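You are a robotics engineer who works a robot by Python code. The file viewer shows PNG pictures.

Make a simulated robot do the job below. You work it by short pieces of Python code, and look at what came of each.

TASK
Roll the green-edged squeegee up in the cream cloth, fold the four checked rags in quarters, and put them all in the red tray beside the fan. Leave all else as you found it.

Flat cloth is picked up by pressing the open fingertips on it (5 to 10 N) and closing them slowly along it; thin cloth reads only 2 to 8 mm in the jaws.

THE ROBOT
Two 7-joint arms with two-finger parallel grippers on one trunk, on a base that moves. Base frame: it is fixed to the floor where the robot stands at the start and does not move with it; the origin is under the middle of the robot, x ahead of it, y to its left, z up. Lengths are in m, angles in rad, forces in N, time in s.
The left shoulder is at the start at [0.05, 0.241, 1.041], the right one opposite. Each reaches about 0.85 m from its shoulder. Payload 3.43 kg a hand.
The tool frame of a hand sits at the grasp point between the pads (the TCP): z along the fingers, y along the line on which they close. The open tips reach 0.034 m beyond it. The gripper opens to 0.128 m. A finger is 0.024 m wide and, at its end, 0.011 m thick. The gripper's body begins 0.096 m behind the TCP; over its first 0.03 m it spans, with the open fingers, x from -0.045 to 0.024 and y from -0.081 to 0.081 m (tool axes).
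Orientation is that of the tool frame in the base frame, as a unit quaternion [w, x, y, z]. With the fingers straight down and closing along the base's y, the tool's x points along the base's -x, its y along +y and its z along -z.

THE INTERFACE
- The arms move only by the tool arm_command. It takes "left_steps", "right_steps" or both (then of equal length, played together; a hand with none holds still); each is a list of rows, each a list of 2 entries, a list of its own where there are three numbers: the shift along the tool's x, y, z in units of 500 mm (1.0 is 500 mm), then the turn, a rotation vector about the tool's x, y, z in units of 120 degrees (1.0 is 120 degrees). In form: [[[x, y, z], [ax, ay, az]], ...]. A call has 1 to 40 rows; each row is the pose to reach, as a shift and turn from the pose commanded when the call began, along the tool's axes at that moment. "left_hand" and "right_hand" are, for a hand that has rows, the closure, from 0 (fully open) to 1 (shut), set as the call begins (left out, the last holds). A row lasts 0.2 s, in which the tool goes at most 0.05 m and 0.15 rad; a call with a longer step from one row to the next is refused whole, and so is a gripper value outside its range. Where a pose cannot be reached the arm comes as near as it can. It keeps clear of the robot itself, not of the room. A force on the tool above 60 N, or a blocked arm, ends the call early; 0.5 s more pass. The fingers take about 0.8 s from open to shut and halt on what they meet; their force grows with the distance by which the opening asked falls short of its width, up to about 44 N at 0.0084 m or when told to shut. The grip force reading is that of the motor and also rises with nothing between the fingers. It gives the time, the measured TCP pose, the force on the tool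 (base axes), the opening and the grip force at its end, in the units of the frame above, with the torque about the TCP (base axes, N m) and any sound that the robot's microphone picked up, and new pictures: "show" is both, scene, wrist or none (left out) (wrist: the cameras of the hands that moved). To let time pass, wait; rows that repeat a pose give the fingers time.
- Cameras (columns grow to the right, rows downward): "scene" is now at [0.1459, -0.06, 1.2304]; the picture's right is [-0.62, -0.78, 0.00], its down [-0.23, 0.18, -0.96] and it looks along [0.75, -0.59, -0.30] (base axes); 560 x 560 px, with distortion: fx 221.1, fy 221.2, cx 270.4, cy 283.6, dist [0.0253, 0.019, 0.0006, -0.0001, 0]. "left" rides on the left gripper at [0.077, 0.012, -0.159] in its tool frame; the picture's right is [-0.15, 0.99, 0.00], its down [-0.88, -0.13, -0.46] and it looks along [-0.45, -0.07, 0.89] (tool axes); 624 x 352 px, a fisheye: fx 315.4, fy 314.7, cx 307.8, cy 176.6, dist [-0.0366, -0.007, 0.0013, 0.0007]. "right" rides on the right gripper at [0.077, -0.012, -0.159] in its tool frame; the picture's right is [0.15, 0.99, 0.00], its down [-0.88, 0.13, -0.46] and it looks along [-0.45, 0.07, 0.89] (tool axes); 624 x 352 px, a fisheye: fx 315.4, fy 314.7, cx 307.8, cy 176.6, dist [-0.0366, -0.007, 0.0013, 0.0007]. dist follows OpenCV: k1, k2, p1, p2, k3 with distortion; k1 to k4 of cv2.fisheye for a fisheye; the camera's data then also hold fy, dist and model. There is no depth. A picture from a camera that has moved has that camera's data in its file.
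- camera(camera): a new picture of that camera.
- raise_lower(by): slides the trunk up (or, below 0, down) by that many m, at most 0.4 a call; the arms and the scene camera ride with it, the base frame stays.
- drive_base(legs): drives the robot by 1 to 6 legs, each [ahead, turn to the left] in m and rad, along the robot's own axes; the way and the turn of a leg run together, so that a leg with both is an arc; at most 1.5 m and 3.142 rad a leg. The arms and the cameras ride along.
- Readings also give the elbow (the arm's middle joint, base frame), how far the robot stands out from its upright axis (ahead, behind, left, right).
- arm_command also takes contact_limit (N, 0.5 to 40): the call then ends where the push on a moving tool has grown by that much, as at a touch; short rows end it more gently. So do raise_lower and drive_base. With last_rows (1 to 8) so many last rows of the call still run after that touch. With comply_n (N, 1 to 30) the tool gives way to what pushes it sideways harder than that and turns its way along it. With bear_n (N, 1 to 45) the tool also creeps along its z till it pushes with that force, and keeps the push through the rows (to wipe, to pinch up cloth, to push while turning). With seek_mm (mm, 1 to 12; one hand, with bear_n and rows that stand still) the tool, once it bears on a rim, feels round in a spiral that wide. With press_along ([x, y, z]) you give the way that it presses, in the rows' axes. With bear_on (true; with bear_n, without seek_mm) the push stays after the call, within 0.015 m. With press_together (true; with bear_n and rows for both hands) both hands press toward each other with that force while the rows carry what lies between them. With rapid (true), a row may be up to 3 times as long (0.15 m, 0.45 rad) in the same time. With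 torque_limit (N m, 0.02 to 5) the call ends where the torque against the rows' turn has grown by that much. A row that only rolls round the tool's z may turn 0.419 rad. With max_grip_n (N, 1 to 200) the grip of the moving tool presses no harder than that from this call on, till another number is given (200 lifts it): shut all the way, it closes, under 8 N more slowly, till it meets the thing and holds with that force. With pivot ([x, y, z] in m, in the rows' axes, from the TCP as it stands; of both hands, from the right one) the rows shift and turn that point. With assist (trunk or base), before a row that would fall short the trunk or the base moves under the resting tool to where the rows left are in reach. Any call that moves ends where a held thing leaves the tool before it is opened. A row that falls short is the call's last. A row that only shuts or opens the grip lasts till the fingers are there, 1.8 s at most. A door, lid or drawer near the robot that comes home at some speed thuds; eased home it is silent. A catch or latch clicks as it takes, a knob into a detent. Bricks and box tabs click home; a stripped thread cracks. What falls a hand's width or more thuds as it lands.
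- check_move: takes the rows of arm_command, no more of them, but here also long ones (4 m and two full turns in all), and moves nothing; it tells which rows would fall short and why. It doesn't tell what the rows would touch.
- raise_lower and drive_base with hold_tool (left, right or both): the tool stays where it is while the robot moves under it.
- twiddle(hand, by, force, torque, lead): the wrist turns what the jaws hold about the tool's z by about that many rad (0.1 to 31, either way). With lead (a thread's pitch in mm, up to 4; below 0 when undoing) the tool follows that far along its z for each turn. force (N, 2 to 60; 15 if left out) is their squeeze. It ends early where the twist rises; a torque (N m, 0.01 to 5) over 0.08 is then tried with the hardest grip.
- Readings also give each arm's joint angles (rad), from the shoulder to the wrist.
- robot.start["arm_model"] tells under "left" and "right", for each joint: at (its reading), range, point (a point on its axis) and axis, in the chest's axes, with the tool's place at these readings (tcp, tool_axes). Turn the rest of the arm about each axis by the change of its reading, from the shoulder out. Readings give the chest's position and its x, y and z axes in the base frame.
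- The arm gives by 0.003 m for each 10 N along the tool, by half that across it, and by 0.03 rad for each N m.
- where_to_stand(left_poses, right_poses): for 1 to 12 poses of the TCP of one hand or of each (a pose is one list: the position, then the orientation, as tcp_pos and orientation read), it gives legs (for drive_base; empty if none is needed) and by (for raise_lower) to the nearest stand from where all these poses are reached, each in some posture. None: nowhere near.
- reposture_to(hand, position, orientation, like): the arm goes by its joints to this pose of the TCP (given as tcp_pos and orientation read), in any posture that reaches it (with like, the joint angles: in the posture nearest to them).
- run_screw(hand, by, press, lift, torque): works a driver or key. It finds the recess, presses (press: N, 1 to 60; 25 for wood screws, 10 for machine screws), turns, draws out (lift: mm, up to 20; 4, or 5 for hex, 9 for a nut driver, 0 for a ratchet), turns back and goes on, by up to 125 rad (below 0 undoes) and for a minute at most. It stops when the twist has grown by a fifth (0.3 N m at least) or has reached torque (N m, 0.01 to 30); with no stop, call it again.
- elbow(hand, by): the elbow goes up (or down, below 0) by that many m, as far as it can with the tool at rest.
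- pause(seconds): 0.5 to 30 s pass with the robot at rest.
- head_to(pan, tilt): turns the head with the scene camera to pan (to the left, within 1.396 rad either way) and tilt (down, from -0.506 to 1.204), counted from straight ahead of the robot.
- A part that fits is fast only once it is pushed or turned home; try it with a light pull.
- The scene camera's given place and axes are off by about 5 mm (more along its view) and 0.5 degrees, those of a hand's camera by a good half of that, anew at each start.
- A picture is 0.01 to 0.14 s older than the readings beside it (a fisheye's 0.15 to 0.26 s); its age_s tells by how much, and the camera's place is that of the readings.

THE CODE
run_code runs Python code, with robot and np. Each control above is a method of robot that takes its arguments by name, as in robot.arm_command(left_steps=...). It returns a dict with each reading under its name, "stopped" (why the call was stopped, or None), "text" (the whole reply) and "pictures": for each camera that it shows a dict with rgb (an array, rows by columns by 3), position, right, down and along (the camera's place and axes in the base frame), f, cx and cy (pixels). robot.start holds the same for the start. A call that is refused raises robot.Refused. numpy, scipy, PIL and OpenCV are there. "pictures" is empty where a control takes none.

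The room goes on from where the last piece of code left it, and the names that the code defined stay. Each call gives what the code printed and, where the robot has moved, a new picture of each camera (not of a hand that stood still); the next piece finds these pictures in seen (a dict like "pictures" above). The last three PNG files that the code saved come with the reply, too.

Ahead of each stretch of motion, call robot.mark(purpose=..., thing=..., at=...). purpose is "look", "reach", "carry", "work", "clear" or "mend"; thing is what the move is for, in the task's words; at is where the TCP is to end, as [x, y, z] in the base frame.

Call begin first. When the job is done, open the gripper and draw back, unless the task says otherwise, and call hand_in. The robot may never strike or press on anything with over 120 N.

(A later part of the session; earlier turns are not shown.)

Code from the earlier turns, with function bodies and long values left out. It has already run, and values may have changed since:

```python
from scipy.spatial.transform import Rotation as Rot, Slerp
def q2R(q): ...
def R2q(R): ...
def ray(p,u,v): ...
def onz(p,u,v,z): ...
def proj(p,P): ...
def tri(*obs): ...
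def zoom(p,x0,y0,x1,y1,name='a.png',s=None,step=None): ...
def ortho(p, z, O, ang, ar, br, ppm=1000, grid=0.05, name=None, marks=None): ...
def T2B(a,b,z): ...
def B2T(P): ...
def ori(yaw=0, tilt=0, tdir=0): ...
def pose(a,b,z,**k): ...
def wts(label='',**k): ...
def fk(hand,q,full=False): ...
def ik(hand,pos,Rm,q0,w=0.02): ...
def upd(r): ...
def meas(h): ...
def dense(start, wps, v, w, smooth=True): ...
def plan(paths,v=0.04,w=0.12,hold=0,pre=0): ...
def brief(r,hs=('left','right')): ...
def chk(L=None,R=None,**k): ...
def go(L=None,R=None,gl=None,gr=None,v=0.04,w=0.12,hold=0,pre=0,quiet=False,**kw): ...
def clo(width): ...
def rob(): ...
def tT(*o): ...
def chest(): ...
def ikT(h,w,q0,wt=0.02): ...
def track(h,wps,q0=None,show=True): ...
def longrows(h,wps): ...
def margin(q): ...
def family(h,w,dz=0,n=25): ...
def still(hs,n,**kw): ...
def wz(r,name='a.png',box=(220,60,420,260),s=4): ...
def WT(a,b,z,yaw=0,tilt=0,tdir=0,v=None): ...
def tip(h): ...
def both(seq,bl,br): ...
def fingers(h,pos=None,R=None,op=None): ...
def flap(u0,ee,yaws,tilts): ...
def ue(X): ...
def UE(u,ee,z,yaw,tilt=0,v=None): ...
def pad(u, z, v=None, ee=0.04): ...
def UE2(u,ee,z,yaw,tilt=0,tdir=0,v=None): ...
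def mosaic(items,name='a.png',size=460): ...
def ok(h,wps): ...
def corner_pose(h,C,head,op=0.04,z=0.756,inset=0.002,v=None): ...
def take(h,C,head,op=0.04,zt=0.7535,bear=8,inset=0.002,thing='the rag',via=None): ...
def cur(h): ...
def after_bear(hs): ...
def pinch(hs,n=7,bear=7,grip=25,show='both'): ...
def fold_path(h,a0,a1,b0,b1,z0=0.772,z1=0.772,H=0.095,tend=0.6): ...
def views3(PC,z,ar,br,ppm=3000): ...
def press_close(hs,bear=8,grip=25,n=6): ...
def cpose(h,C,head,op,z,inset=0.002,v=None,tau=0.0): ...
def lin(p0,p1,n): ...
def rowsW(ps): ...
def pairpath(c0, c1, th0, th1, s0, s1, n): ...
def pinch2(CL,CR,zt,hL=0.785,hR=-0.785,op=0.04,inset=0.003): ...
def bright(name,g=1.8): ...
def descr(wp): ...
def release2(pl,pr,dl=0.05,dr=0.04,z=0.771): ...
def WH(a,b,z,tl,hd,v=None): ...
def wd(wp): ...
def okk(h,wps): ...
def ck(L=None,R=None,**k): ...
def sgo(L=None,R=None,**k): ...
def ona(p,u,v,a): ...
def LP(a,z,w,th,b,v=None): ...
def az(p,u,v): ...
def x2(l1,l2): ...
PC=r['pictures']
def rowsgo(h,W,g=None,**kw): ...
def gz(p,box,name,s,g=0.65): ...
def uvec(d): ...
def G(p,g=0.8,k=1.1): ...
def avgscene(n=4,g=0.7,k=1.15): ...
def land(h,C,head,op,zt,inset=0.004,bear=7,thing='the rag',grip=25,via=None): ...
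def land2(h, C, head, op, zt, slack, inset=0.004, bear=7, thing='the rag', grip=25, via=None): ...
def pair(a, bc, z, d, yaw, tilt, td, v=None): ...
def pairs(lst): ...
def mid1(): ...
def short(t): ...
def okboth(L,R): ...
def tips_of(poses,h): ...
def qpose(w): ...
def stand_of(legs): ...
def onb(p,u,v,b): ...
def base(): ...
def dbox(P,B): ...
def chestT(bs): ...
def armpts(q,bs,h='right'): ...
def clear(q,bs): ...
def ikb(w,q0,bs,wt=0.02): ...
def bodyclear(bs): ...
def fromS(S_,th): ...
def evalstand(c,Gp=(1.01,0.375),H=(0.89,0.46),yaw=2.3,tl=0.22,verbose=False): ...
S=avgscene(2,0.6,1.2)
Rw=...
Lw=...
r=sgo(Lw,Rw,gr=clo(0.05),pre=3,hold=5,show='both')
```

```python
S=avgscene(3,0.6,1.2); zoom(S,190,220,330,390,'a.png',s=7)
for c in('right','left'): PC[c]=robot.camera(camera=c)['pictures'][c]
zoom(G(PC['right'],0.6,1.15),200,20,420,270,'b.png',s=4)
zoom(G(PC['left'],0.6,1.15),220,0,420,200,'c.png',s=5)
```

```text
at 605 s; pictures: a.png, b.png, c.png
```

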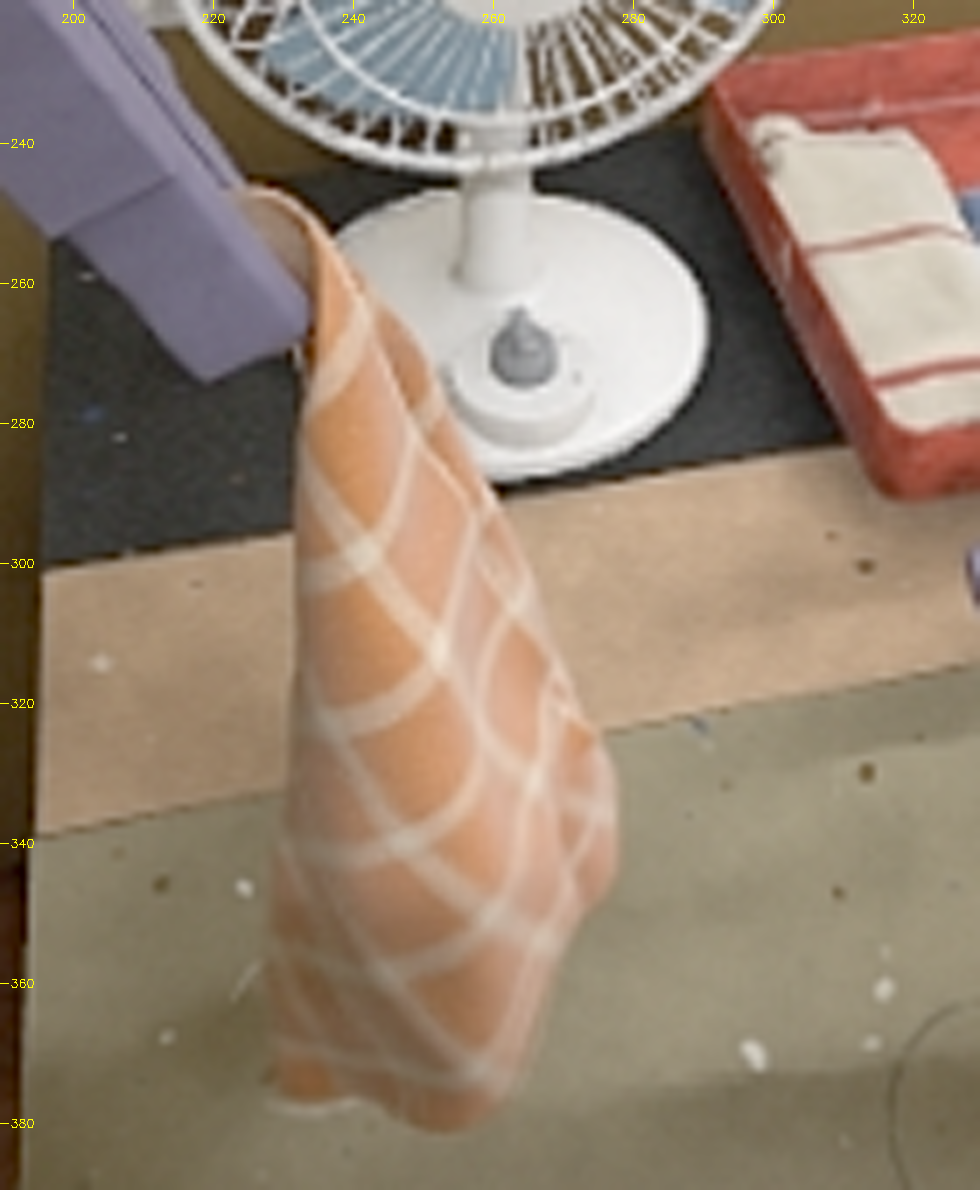

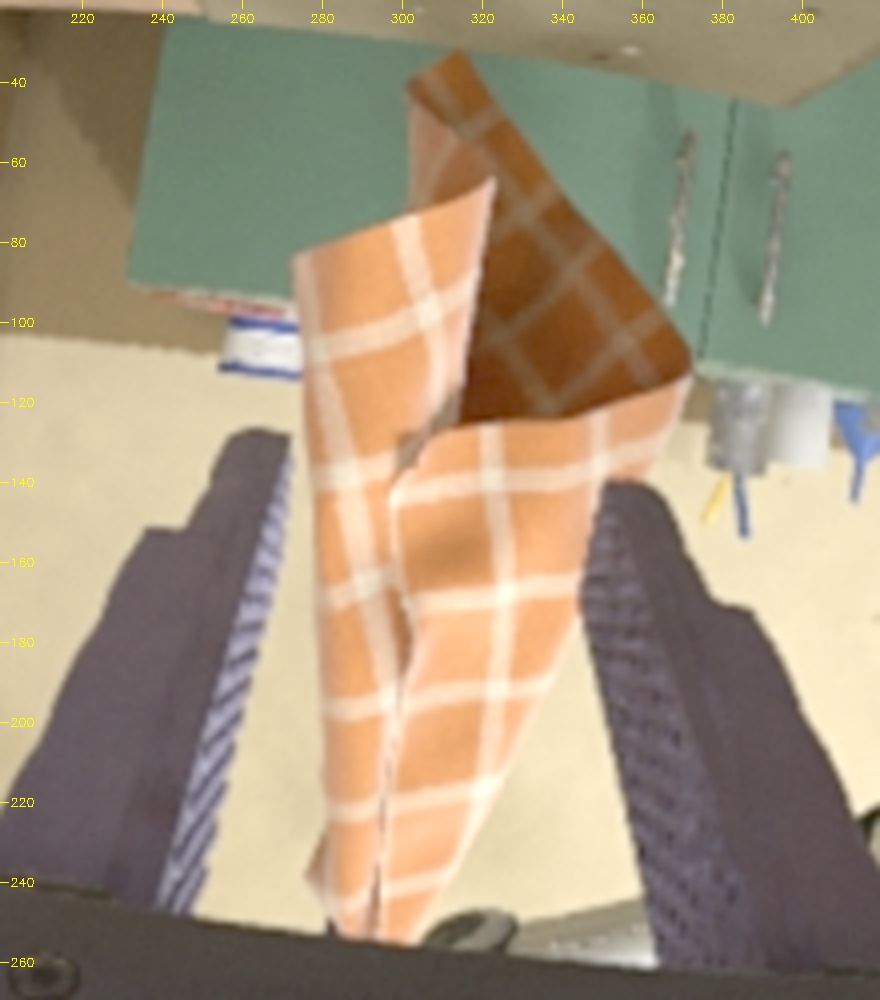

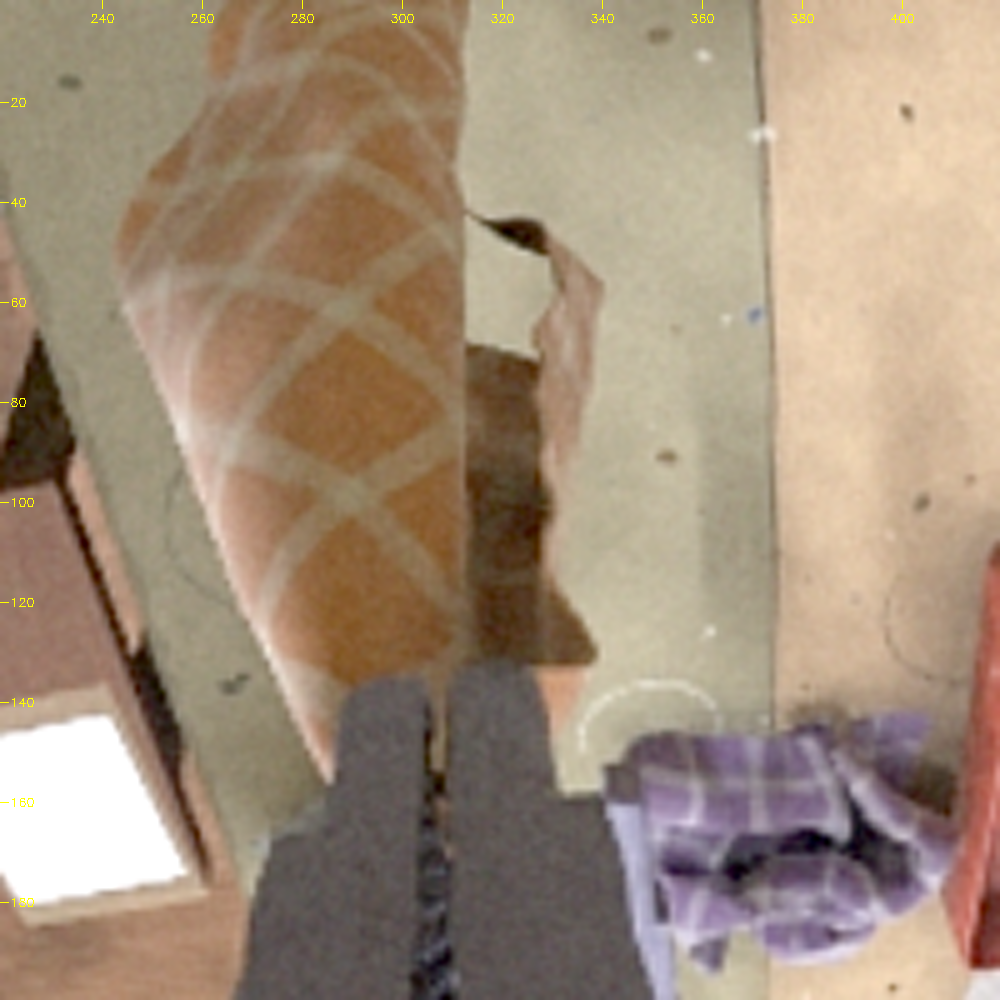

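```python
s=PC['scene']; l=PC['left']; rr=PC['right']
print(B2T(rr['position']),B2T(l['position']))
for lu in [(340,57),(328,72),(329,46),(313,69)]: print(lu,tT((rr,273,84),(l,*lu)))
print('near fold',tT((rr,372,112),(s,253,381)),tT((rr,372,112),(s,264,374)),tT((rr,372,112),(l,243,48)))
print('bottom',tT((rr,315,32),(s,229,376)))
for b in (0.47,0.49,0.51,0.53,0.55):
    X=onb(rr,323,64,b); X2=onb(rr,310,126,b)
    print(b,X,'in left',np.round(proj(l,T2B(*X)[None])[0]),'in scene',np.round(proj(s,T2B(*X)[None])[0]),'| B2',X2,np.round(proj(s,T2B(*X2)[None])[0]))
```

```text
[1.1814 0.1802 0.8987] [1.1764 0.7265 1.2364]
(340, 57) (array([1.2116, 0.521 , 0.8681]), [0.0014, 0.0014])
(328, 72) (array([1.2016, 0.4991, 0.8693]), [0.0067, 0.0067])
(329, 46) (array([1.2059, 0.5376, 0.8659]), [0.0057, 0.0057])
(313, 69) (array([1.1921, 0.5058, 0.8687]), [0.0168, 0.0168])
near fold (array([1.0864, 0.5688, 0.88  ]), [0.001, 0.001]) (array([1.0928, 0.5469, 0.8814]), [0.0001, 0.0001]) (array([1.0916, 0.5613, 0.8799]), [0.0025, 0.0025])
bottom (array([1.1616, 0.6228, 0.7698]), [0.0105, 0.0105])
0.47 [1.1631 0.47   0.8475] in left [307.  84.] in scene [293. 342.] | B2 [1.1669 0.47   0.9068] [294. 325.]
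0.49 [1.1619 0.49   0.844 ] in left [304.  72.] in scene [284. 345.] | B2 [1.1659 0.49   0.9074] [285. 327.]
0.51 [1.1606 0.51   0.8404] in left [301.  59.] in scene [275. 348.] | B2 [1.1649 0.51   0.9079] [275. 329.]
0.53 [1.1593 0.53   0.8369] in left [298.  46.] in scene [266. 351.] | B2 [1.1639 0.53   0.9085] [265. 331.]
0.55 [1.1581 0.55   0.8334] in left [295.  33.] in scene [258. 354.] | B2 [1.1629 0.55   0.9091] [256. 333.]
at 605 s; pictures: none, as the robot has not moved
```

```python
dl=1.047
Lw=[WT(1.165,0.58,1.11,-1.571+dl/2,0.4,-1.571+dl/2),WT(1.165,0.58,1.13,-1.571+dl,0.4,-1.571+dl)]
Rw=[WH(1.165,0.42,0.905,1.4,1.3),WH(1.18,0.472,0.897,1.5,dl)]
print(descr('right') if False else '')
print(np.round(WH(1.17,0.39,0.92,1.3,1.571)[1].as_quat(),3),np.round(WT(1.17,0.39,0.92,1.571,1.3,1.571)[1].as_quat(),3))
def WV(a,b,z,tl,hd,v=None): return WT(a,b,z,hd,tl,hd,v=v)   # closing axis level, camera underneath (right hand)
Rw=[WV(1.165,0.42,0.905,1.4,1.3),WV(1.18,0.472,0.897,1.5,dl)]
robot.mark(purpose='reach',thing='the orange checked rag',at=list(map(float,T2B(1.163,0.443,0.9))))
r=sgo(Lw,Rw,w=0.07,hold=6,gr=clo(0.04),show='none')
```

```text
[-0.786  0.129 -0.098  0.597] [-0.464  0.647  0.353  0.491]
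t=609.5
  left T=[1.1536 0.5867 1.1618] F=[ 0.2 -0.7  1.2] open=0.0020 gf=26.4 q=[ 2.59  0.38 -1.85  1.89  2.19 -1.19  0.88]
  right T=[1.1628 0.44   0.899 ] F=[-2.9 -1.  -1. ] open=0.0396 gf=0.1 q=[-0.26  1.08 -0.33  2.11  2.69 -0.42 -1.93]
  > left joints allow a turn about the tool's z of: [4.014, -2.443]
  > right joints allow a turn about the tool's z of: [5.061, -1.745]
  > stops so far: 1
at 610 s; pictures: scene, right, left
```

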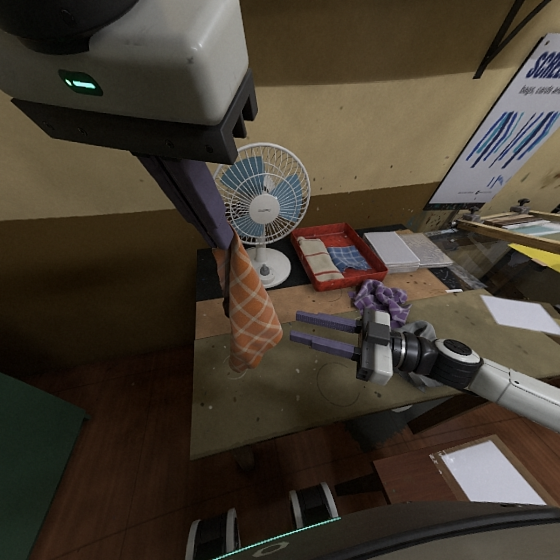

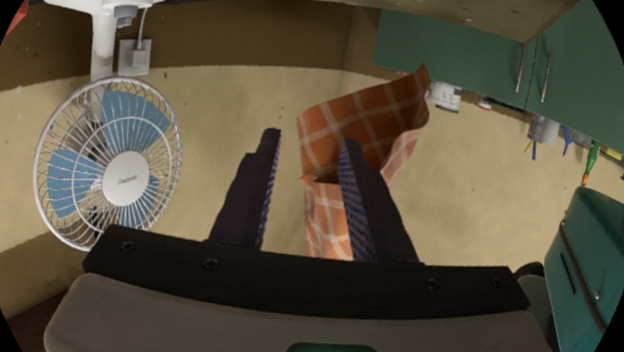

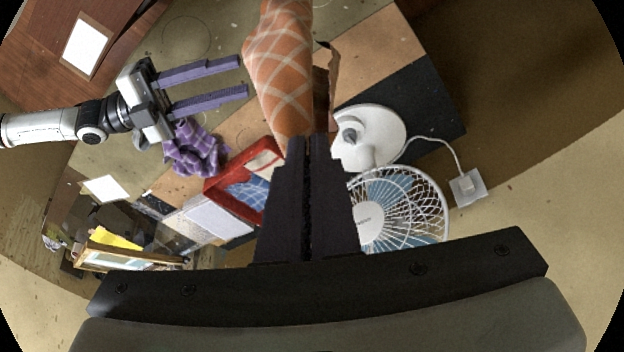

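```python
S=avgscene(3,0.6,1.2); zoom(S,190,200,350,380,'a.png',s=6)
for c in('right','left'): PC[c]=robot.camera(camera=c)['pictures'][c]
zoom(G(PC['right'],0.6,1.15),200,20,440,270,'b.png',s=4)
zoom(G(PC['left'],0.6,1.15),220,0,420,200,'c.png',s=5)
```

```text
at 610 s; pictures: a.png, b.png, c.png
```

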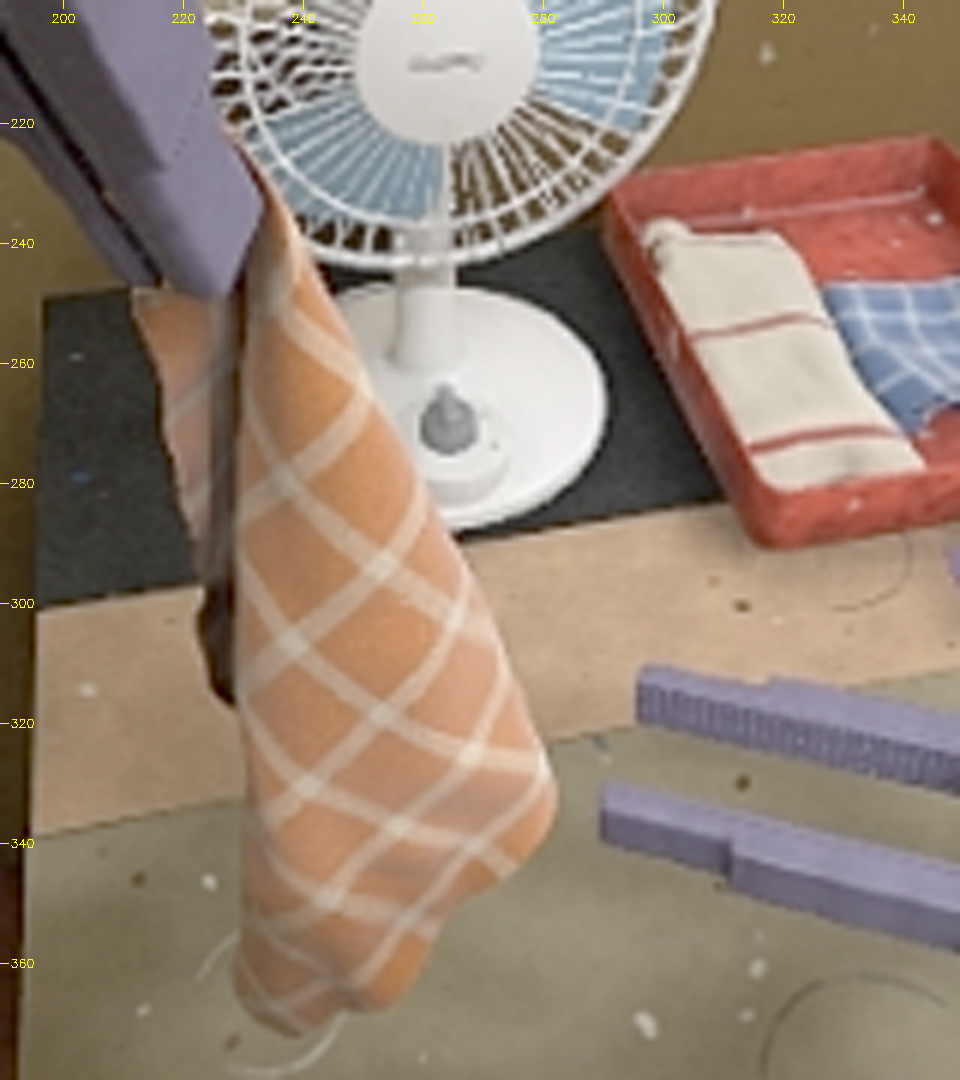

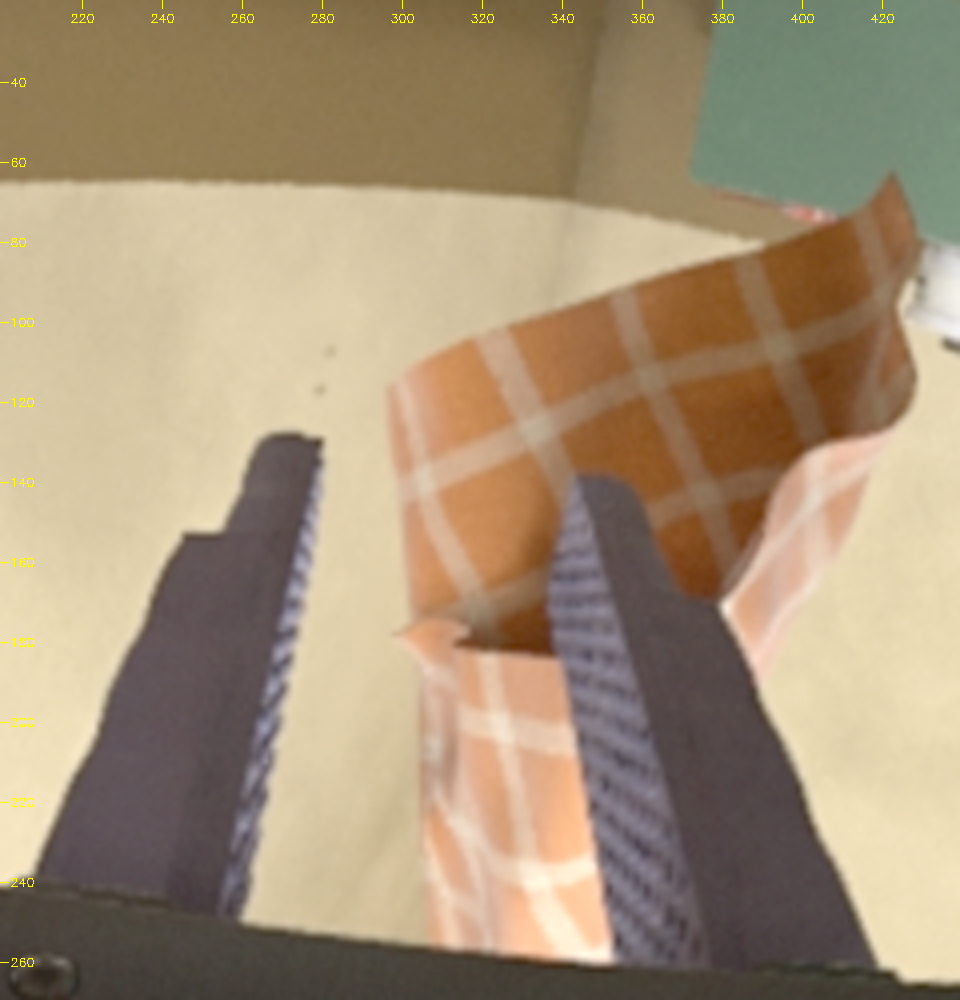

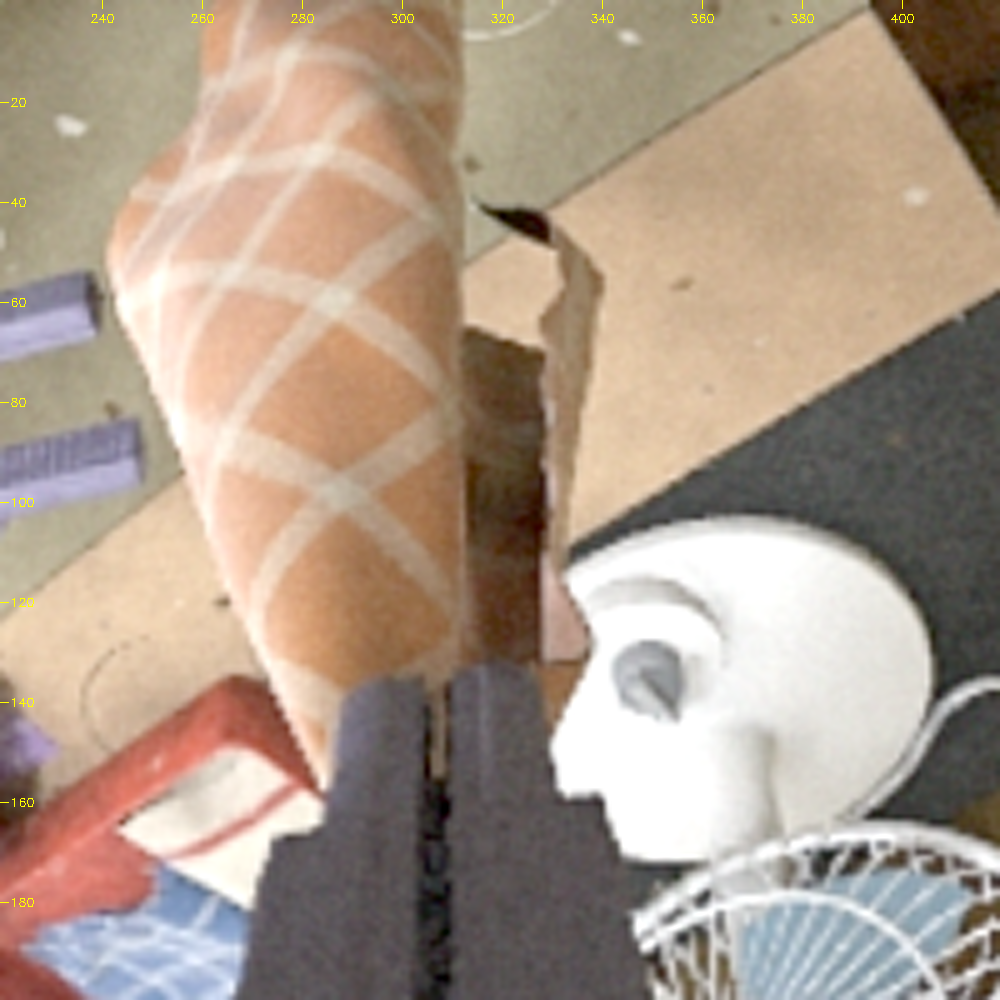

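```python
r_old=rr; l_old=l; s_old=s
rr=PC['right']; l=PC['left']; s=PC['scene']
Rz=Rot.from_euler('z',dl); o0=T2B(1.165,0.58,1.09); o1=T2B(1.165,0.58,1.13)
def moved(p):
    q=dict(p); q['position']=Rz.apply(np.array(p['position'])-o0)+o1
    for k in('right','down','along'): q[k]=Rz.apply(p[k])
    return q
ro=moved(r_old); so=moved(s_old)
for nm,X in [('B1',(1.2205,0.542,0.88)),('farfold',(1.239,0.591,0.908)),('nearfold',(1.145,0.505,0.92)),('bottom',(1.128,0.598,0.81))]:
    print(nm,np.round(proj(rr,T2B(*X)[None])[0]),np.round(proj(s,T2B(*X)[None])[0]))
cand=[(297,117),(422,63),(428,112),(298,178),(316,180),(407,77),(378,172),(322,102),(356,92),(386,82)]
for ou in [(323,64),(273,84),(315,32),(301,40),(310,126),(297,143),(372,112)]:
    e=[(round(tT((ro,*ou),(rr,*c))[1][0],4),c,tT((ro,*ou),(rr,*c))[0]) for c in cand]; e.sort(key=lambda x:x[0]); print(ou,e[:2])
```

```text
B1 [312. 104.] [256. 318.]
farfold [315. 123.] [231. 307.]
nearfold [367. 183.] [280. 334.]
bottom [436.  55.] [238. 377.]
(323, 64) [(0.0009, (322, 102), array([1.2128, 0.5466, 0.8774])), (0.0027, (428, 112), array([1.1242, 0.5899, 0.8636]))]
(273, 84) [(0.0028, (297, 117), array([1.2546, 0.5793, 0.9069])), (0.0109, (428, 112), array([1.1304, 0.6672, 0.8852]))]
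(315, 32) [(0.0019, (422, 63), array([1.1412, 0.6011, 0.8197])), (0.0085, (407, 77), array([1.1537, 0.5934, 0.8306]))]
(301, 40) [(0.0025, (407, 77), array([1.1557, 0.6125, 0.8367])), (0.0047, (386, 82), array([1.1741, 0.6011, 0.8443]))]
(310, 126) [(0.0028, (316, 180), array([1.2082, 0.5526, 0.9511])), (0.0034, (298, 178), array([1.2238, 0.5443, 0.9511]))]
(297, 143) [(0.0035, (298, 178), array([1.2306, 0.5563, 0.9644])), (0.0045, (316, 180), array([1.2143, 0.5657, 0.9651]))]
(372, 112) [(0.0021, (316, 180), array([1.1814, 0.4929, 0.9245])), (0.0027, (298, 178), array([1.1946, 0.4888, 0.9256]))]
at 610 s; pictures: none, as the robot has not moved
```

```python
print('B1',tT((rr,297,117),(l,340,57)),tT((rr,297,117),(s,223,305)),tT((l,340,57),(s,223,305)))
for yaw in (1.7,1.9,2.05):
  for (tl,td) in [(0.1,-1.0),(0.3,-0.8)]:
    Lw=[WT(1.19,0.58,1.12,0.3,0.3,-0.3),WT(1.22,0.57,1.11,1.1,0.2,-0.6),WT(1.25,0.56,1.10,yaw,tl,td)]
    rot=yaw+0.524; B=np.array([1.25,0.56])+0.085*uvec(rot); hd=np.radians(60)+rot-np.pi
    Rw=[WV(1.14,0.45,0.88,1.5,0.9),WV(*(B-0.06*uvec(hd)),0.89,1.5,hd),WV(*(B+0.025*uvec(hd)),0.89,1.5,hd)]
    print(yaw,tl,np.round(B,3),round(np.degrees(hd)),okboth(Lw,Rw)[:260])
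```

```text
B1 (array([1.2504, 0.5844, 0.9009]), [0.0073, 0.0073]) (array([1.2613, 0.6049, 0.9049]), [0.0084, 0.0084]) (array([1.2116, 0.6018, 0.9563]), [0.0028, 0.0028])
1.7 0.1 [1.198 0.628] 7 right hand would fall short: row 2, 3 (row 2: the arm would meet the robot's body; short by 0.094 m and 0.384 rad; another posture of the arm reaches the last pose; with assist the robot looks for a place from which the rows are in reach)
1.7 0.3 [1.198 0.628] 7 right hand would fall short: row 2, 3 (row 2: the arm would meet the robot's body; short by 0.094 m and 0.384 rad; another posture of the arm reaches the last pose; with assist the robot looks for a place from which the rows are in reach)
1.9 0.1 [1.186 0.616] 19 right hand would fall short: row 2, 3 (row 2: the arm would meet the robot's body; short by 0.06 m and 0.209 rad; the last pose is in reach with the trunk moved by -0.1 m; with assist the robot looks for a place from which the rows are in reach)
1.9 0.3 [1.186 0.616] 19 right hand would fall short: row 2, 3 (row 2: the arm would meet the robot's body; short by 0.06 m and 0.209 rad; the last pose is in reach with the trunk moved by -0.1 m; with assist the robot looks for a place from which the rows are in reach)
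2.05 0.1 [1.178 0.606] 27 right hand would fall short: row 2, 3 (row 2: the arm would meet the robot's body; short by 0.032 m and 0.105 rad; another posture of the arm reaches the last pose; with assist the robot looks for a place from which the rows are in reach)
2.05 0.3 [1.178 0.606] 27 right hand would fall short: row 2, 3 (row 2: the arm would meet the robot's body; short by 0.032 m and 0.105 rad; another posture of the arm reaches the last pose; with assist the robot looks for a place from which the rows are in reach)
at 610 s; pictures: scene
```

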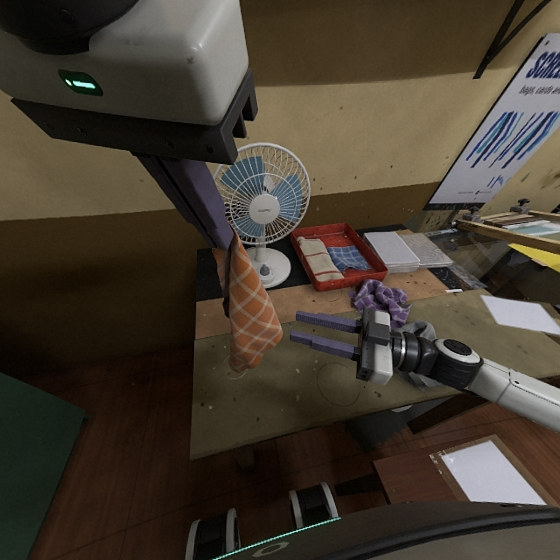

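```python
for lu in [(314,40.5),(329,44),(340,56),(329,70)]:
    e=[(round(tT((l,*lu),(s,*c))[1][0],4),c,tT((l,*lu),(s,*c))[0]) for c in [(229,318),(225,314),(222.5,305),(223,297),(219,283),(216,265)]]; e.sort(key=lambda x:x[0]); print(lu,e[:3])
zoom(G(PC['scene'],0.5,1.2),200,240,250,330,'a.png',s=12)
zoom(G(PC['left'],0.5,1.2),295,20,355,150,'b.png',s=8)
```

```text
(314, 40.5) [(0.0014, (225, 314), array([1.1647, 0.5974, 0.9864])), (0.0024, (229, 318), array([1.174 , 0.5927, 0.9622])), (0.0034, (222.5, 305), array([1.1559, 0.6005, 1.0161]))]
(329, 44) [(0.0022, (225, 314), array([1.1932, 0.6003, 0.9505])), (0.0031, (222.5, 305), array([1.1807, 0.6034, 0.9868])), (0.0035, (229, 318), array([1.2063, 0.5952, 0.9199]))]
(340, 56) [(0.0025, (222.5, 305), array([1.2098, 0.6028, 0.9583])), (0.0039, (223, 297), array([1.2026, 0.6024, 0.9818])), (0.009, (225, 314), array([1.2231, 0.5997, 0.9211]))]
(329, 70) [(0.0037, (219, 283), array([1.1739, 0.6   , 1.0468])), (0.0043, (223, 297), array([1.1902, 0.5952, 1.0048])), (0.0106, (222.5, 305), array([1.1911, 0.5957, 0.9917]))]
at 610 s; pictures: a.png, b.png
```

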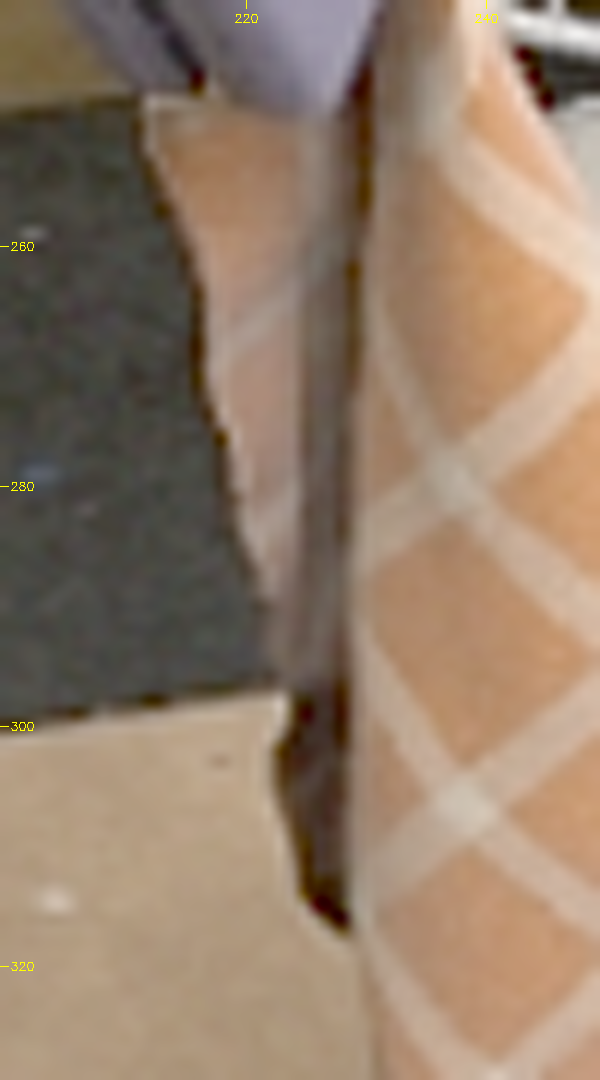

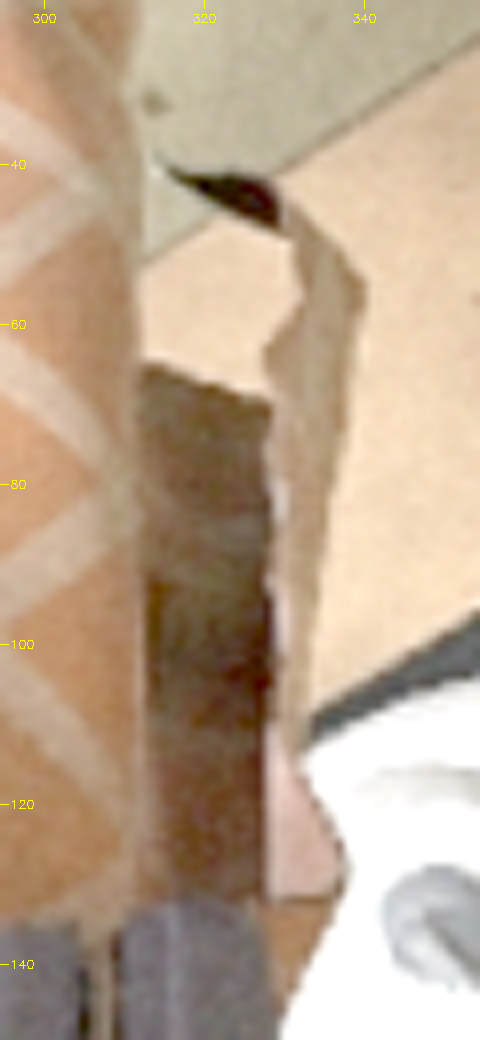

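```python
Lw=[WT(1.18,0.58,1.13,0.35,0.3,-0.4),WT(1.195,0.575,1.13,1.25,0.2,-0.3)]
Rw=[WV(1.165,0.46,0.905,1.5,1.15),WV(1.15,0.46,0.915,1.5,1.25)]
robot.mark(purpose='reach',thing='the orange checked rag',at=list(map(float,T2B(1.14,0.43,0.917))))
r=sgo(Lw,Rw,w=0.1,hold=6,show='none')
```

```text
t=614.6
  left T=[1.1887 0.5776 1.164 ] F=[0.8 0.1 0.1] open=0.0020 gf=26.9 q=[ 2.55  0.17 -1.97  1.54  2.39 -1.38  2.41]
  right T=[1.1391 0.4254 0.9166] F=[-3.4 -1.6 -1.5] open=0.0396 gf=0.1 q=[-0.31  1.03 -0.12  2.06  2.48 -0.76 -1.68]
  > left joints allow a turn about the tool's z of: [5.585, -0.873]
  > right joints allow a turn about the tool's z of: [4.887, -1.745]
  > stops so far: 1
at 615 s; pictures: scene, right, left
```

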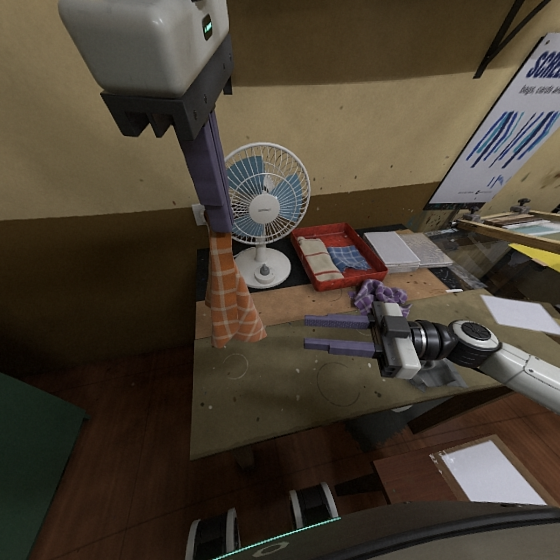

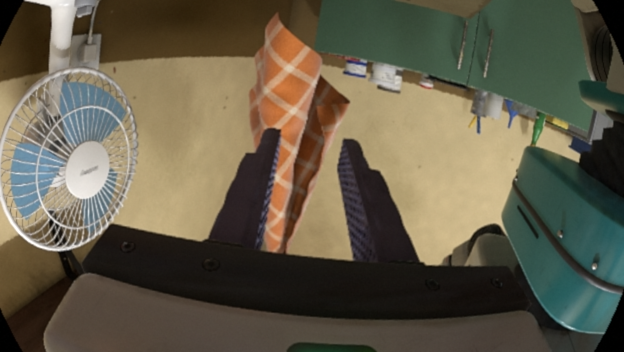

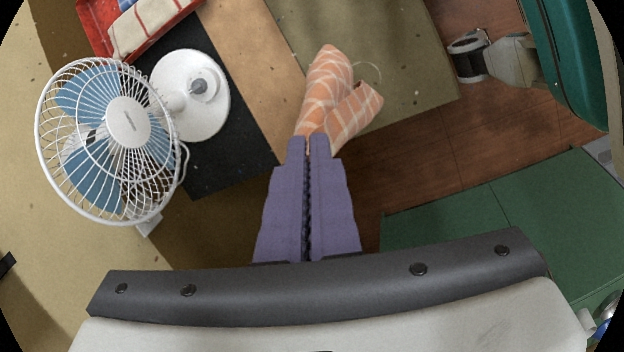

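```python
S=avgscene(3,0.6,1.2); zoom(S,190,200,330,370,'a.png',s=6)
for c in('right','left'): PC[c]=robot.camera(camera=c)['pictures'][c]
zoom(G(PC['right'],0.6,1.15),200,20,440,270,'b.png',s=4)
zoom(G(PC['left'],0.6,1.15),220,0,420,200,'c.png',s=5)
```

```text
at 615 s; pictures: a.png, b.png, c.png
```

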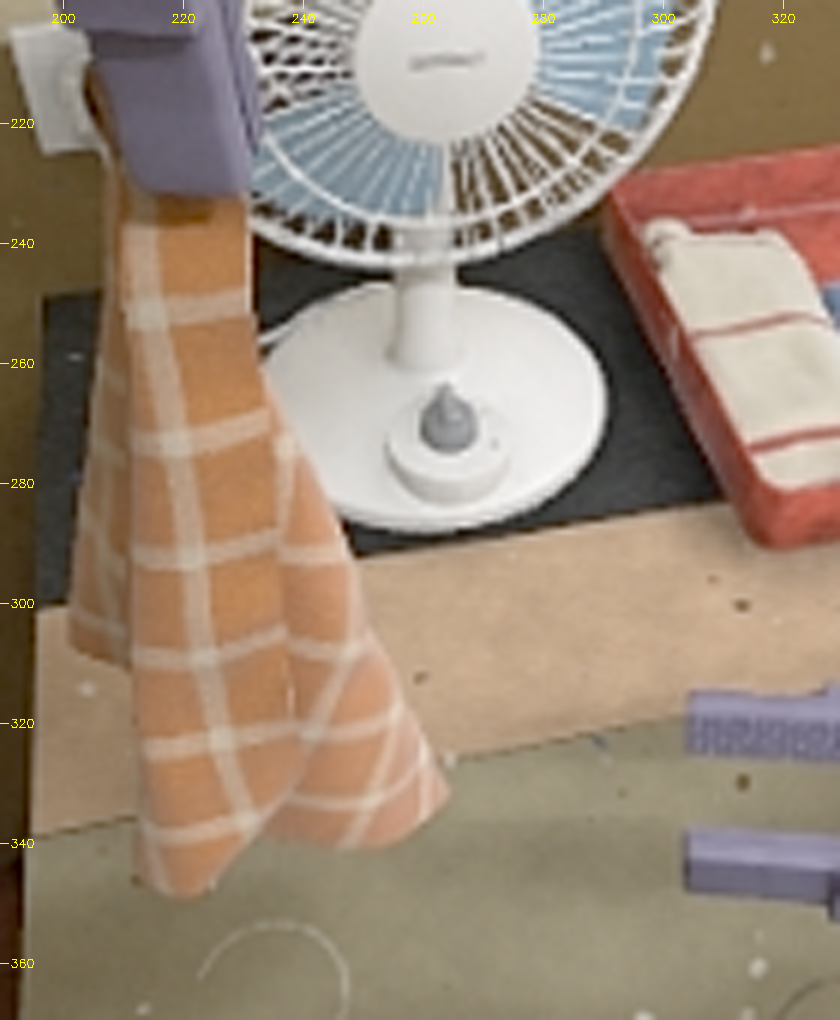

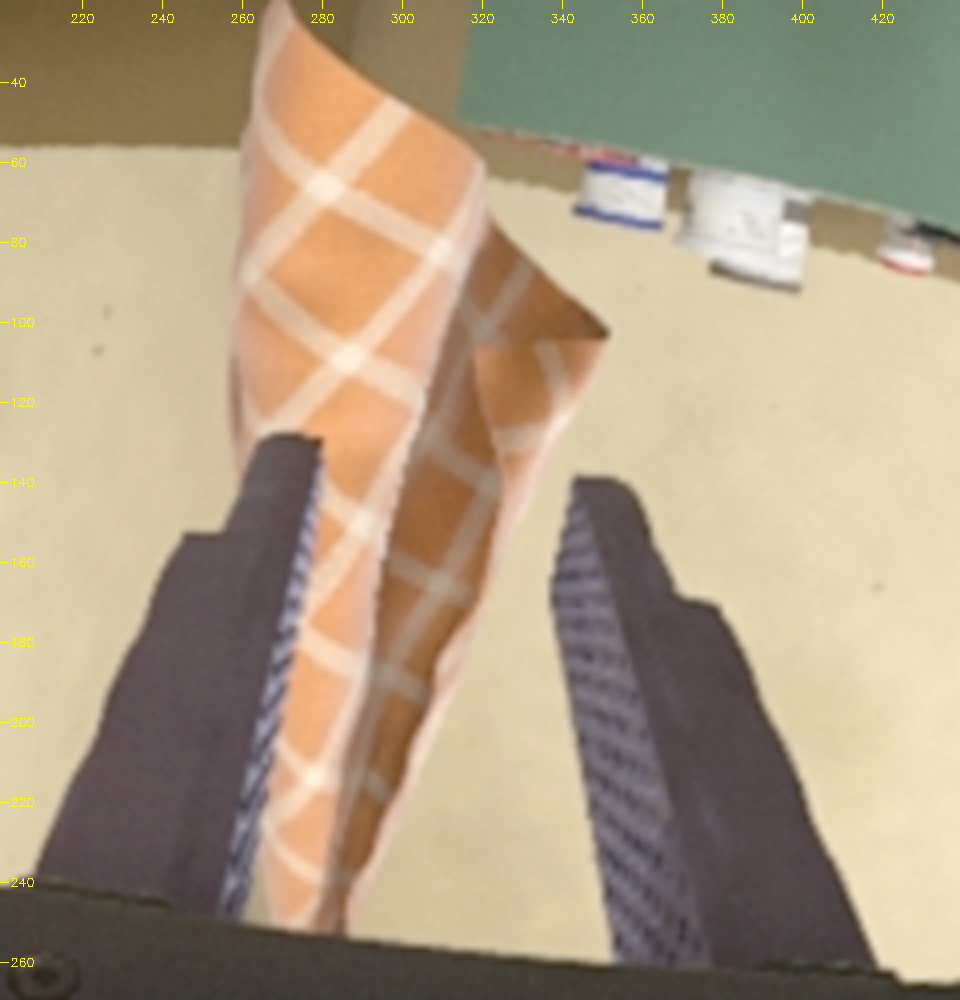

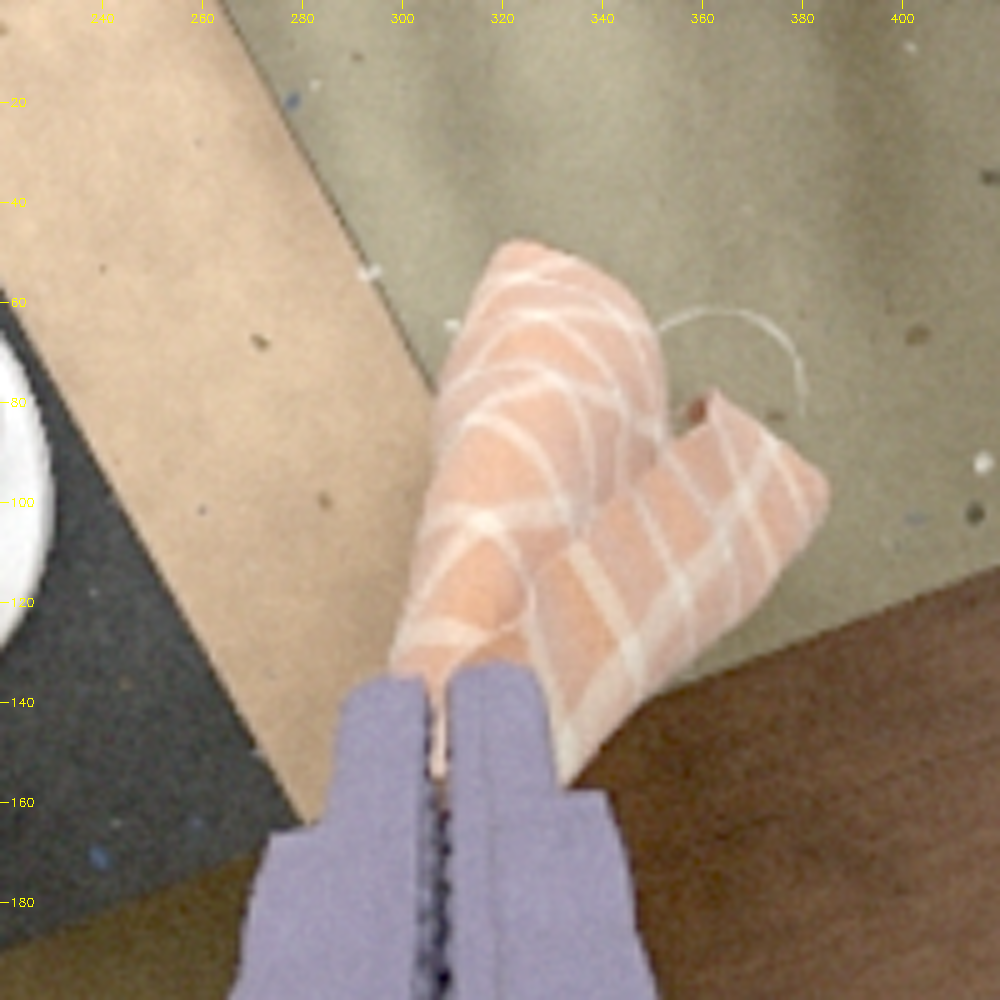

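```python
rr=PC['right']; l=PC['left']; s=PC['scene']
print('fold',tT((rr,351.5,103),(l,385,97)),tT((rr,351.5,103),(s,219,349)))
print('corner',tT((rr,317,105),(l,358,83)),tT((rr,317,105),(l,362,77)),tT((rr,317,105),(s,234,338)))
print('stripe on bottom edge',tT((rr,335,104.5),(l,362,78)),tT((rr,335,104.5),(l,370,84)),tT((rr,335,104.5),(s,232,339)))
print('edge1',tT((rr,324,130),(l,362,79)),tT((rr,324,130),(s,237,333)))
print('edge2',tT((rr,322,153),(l,353,89)),tT((rr,322,153),(s,239,320)))
print('main wall',tT((rr,320,60),(l,352,70)),tT((rr,320,60),(s,252,341)))
```

```text
fold (array([1.1515, 0.6169, 0.8993]), [0.001, 0.001]) (array([1.152 , 0.6227, 0.8993]), [0.0017, 0.0017])
corner (array([1.1794, 0.5839, 0.9042]), [0.0036, 0.0036]) (array([1.1744, 0.5777, 0.9029]), [0.0068, 0.0068]) (array([1.1767, 0.5904, 0.9009]), [0.009, 0.009])
stripe on bottom edge (array([1.1662, 0.5817, 0.9001]), [0.0025, 0.0025]) (array([1.1639, 0.5922, 0.9013]), [0.0019, 0.0019]) (array([1.1659, 0.5966, 0.9016]), [0.001, 0.001])
edge1 (array([1.1679, 0.5777, 0.9279]), [0.0017, 0.0017]) (array([1.1663, 0.5833, 0.9265]), [0.0053, 0.0053])
edge2 (array([1.1732, 0.5818, 0.9554]), [0.0048, 0.0048]) (array([1.1682, 0.5776, 0.9538]), [0.0009, 0.0009])
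main wall (array([1.1829, 0.571 , 0.8564]), [0.0011, 0.0011]) (array([1.1795, 0.5576, 0.8559]), [0.0009, 0.0009])
at 615 s; pictures: none, as the robot has not moved
```

```python
Rw=[WV(1.172,0.50,0.916,1.54,1.55,v=0.03),WV(1.172,0.555,0.916,1.55,1.72,v=0.02)]
robot.mark(purpose='reach',thing='the orange checked rag',at=list(map(float,T2B(1.17,0.57,0.917))))
r=sgo(R=Rw,gr=clo(0.026),hold=2,show='none'); print(tip('right'))
S=avgscene(2,0.6,1.2); zoom(S,190,280,330,380,'a.png',s=8)
for c in('right','left'): PC[c]=robot.camera(camera=c)['pictures'][c]
zoom(G(PC['right'],0.6,1.15),220,40,400,220,'b.png',s=5)
zoom(G(PC['left'],0.6,1.15),280,0,420,160,'c.png',s=6)
```

```text
t=617.4
  right T=[1.1765 0.5192 0.9154] F=[-2.9 -2.6 -1. ] open=0.0255 gf=0.0 q=[ 0.42  0.69 -0.61  1.63  2.31 -1.23 -1.52]
  > right joints allow a turn about the tool's z of: [4.887, -1.571]
  > stops so far: 1
[1.1716 0.5528 0.9144]
at 618 s; pictures: scene, right, a.png, b.png, c.png
```

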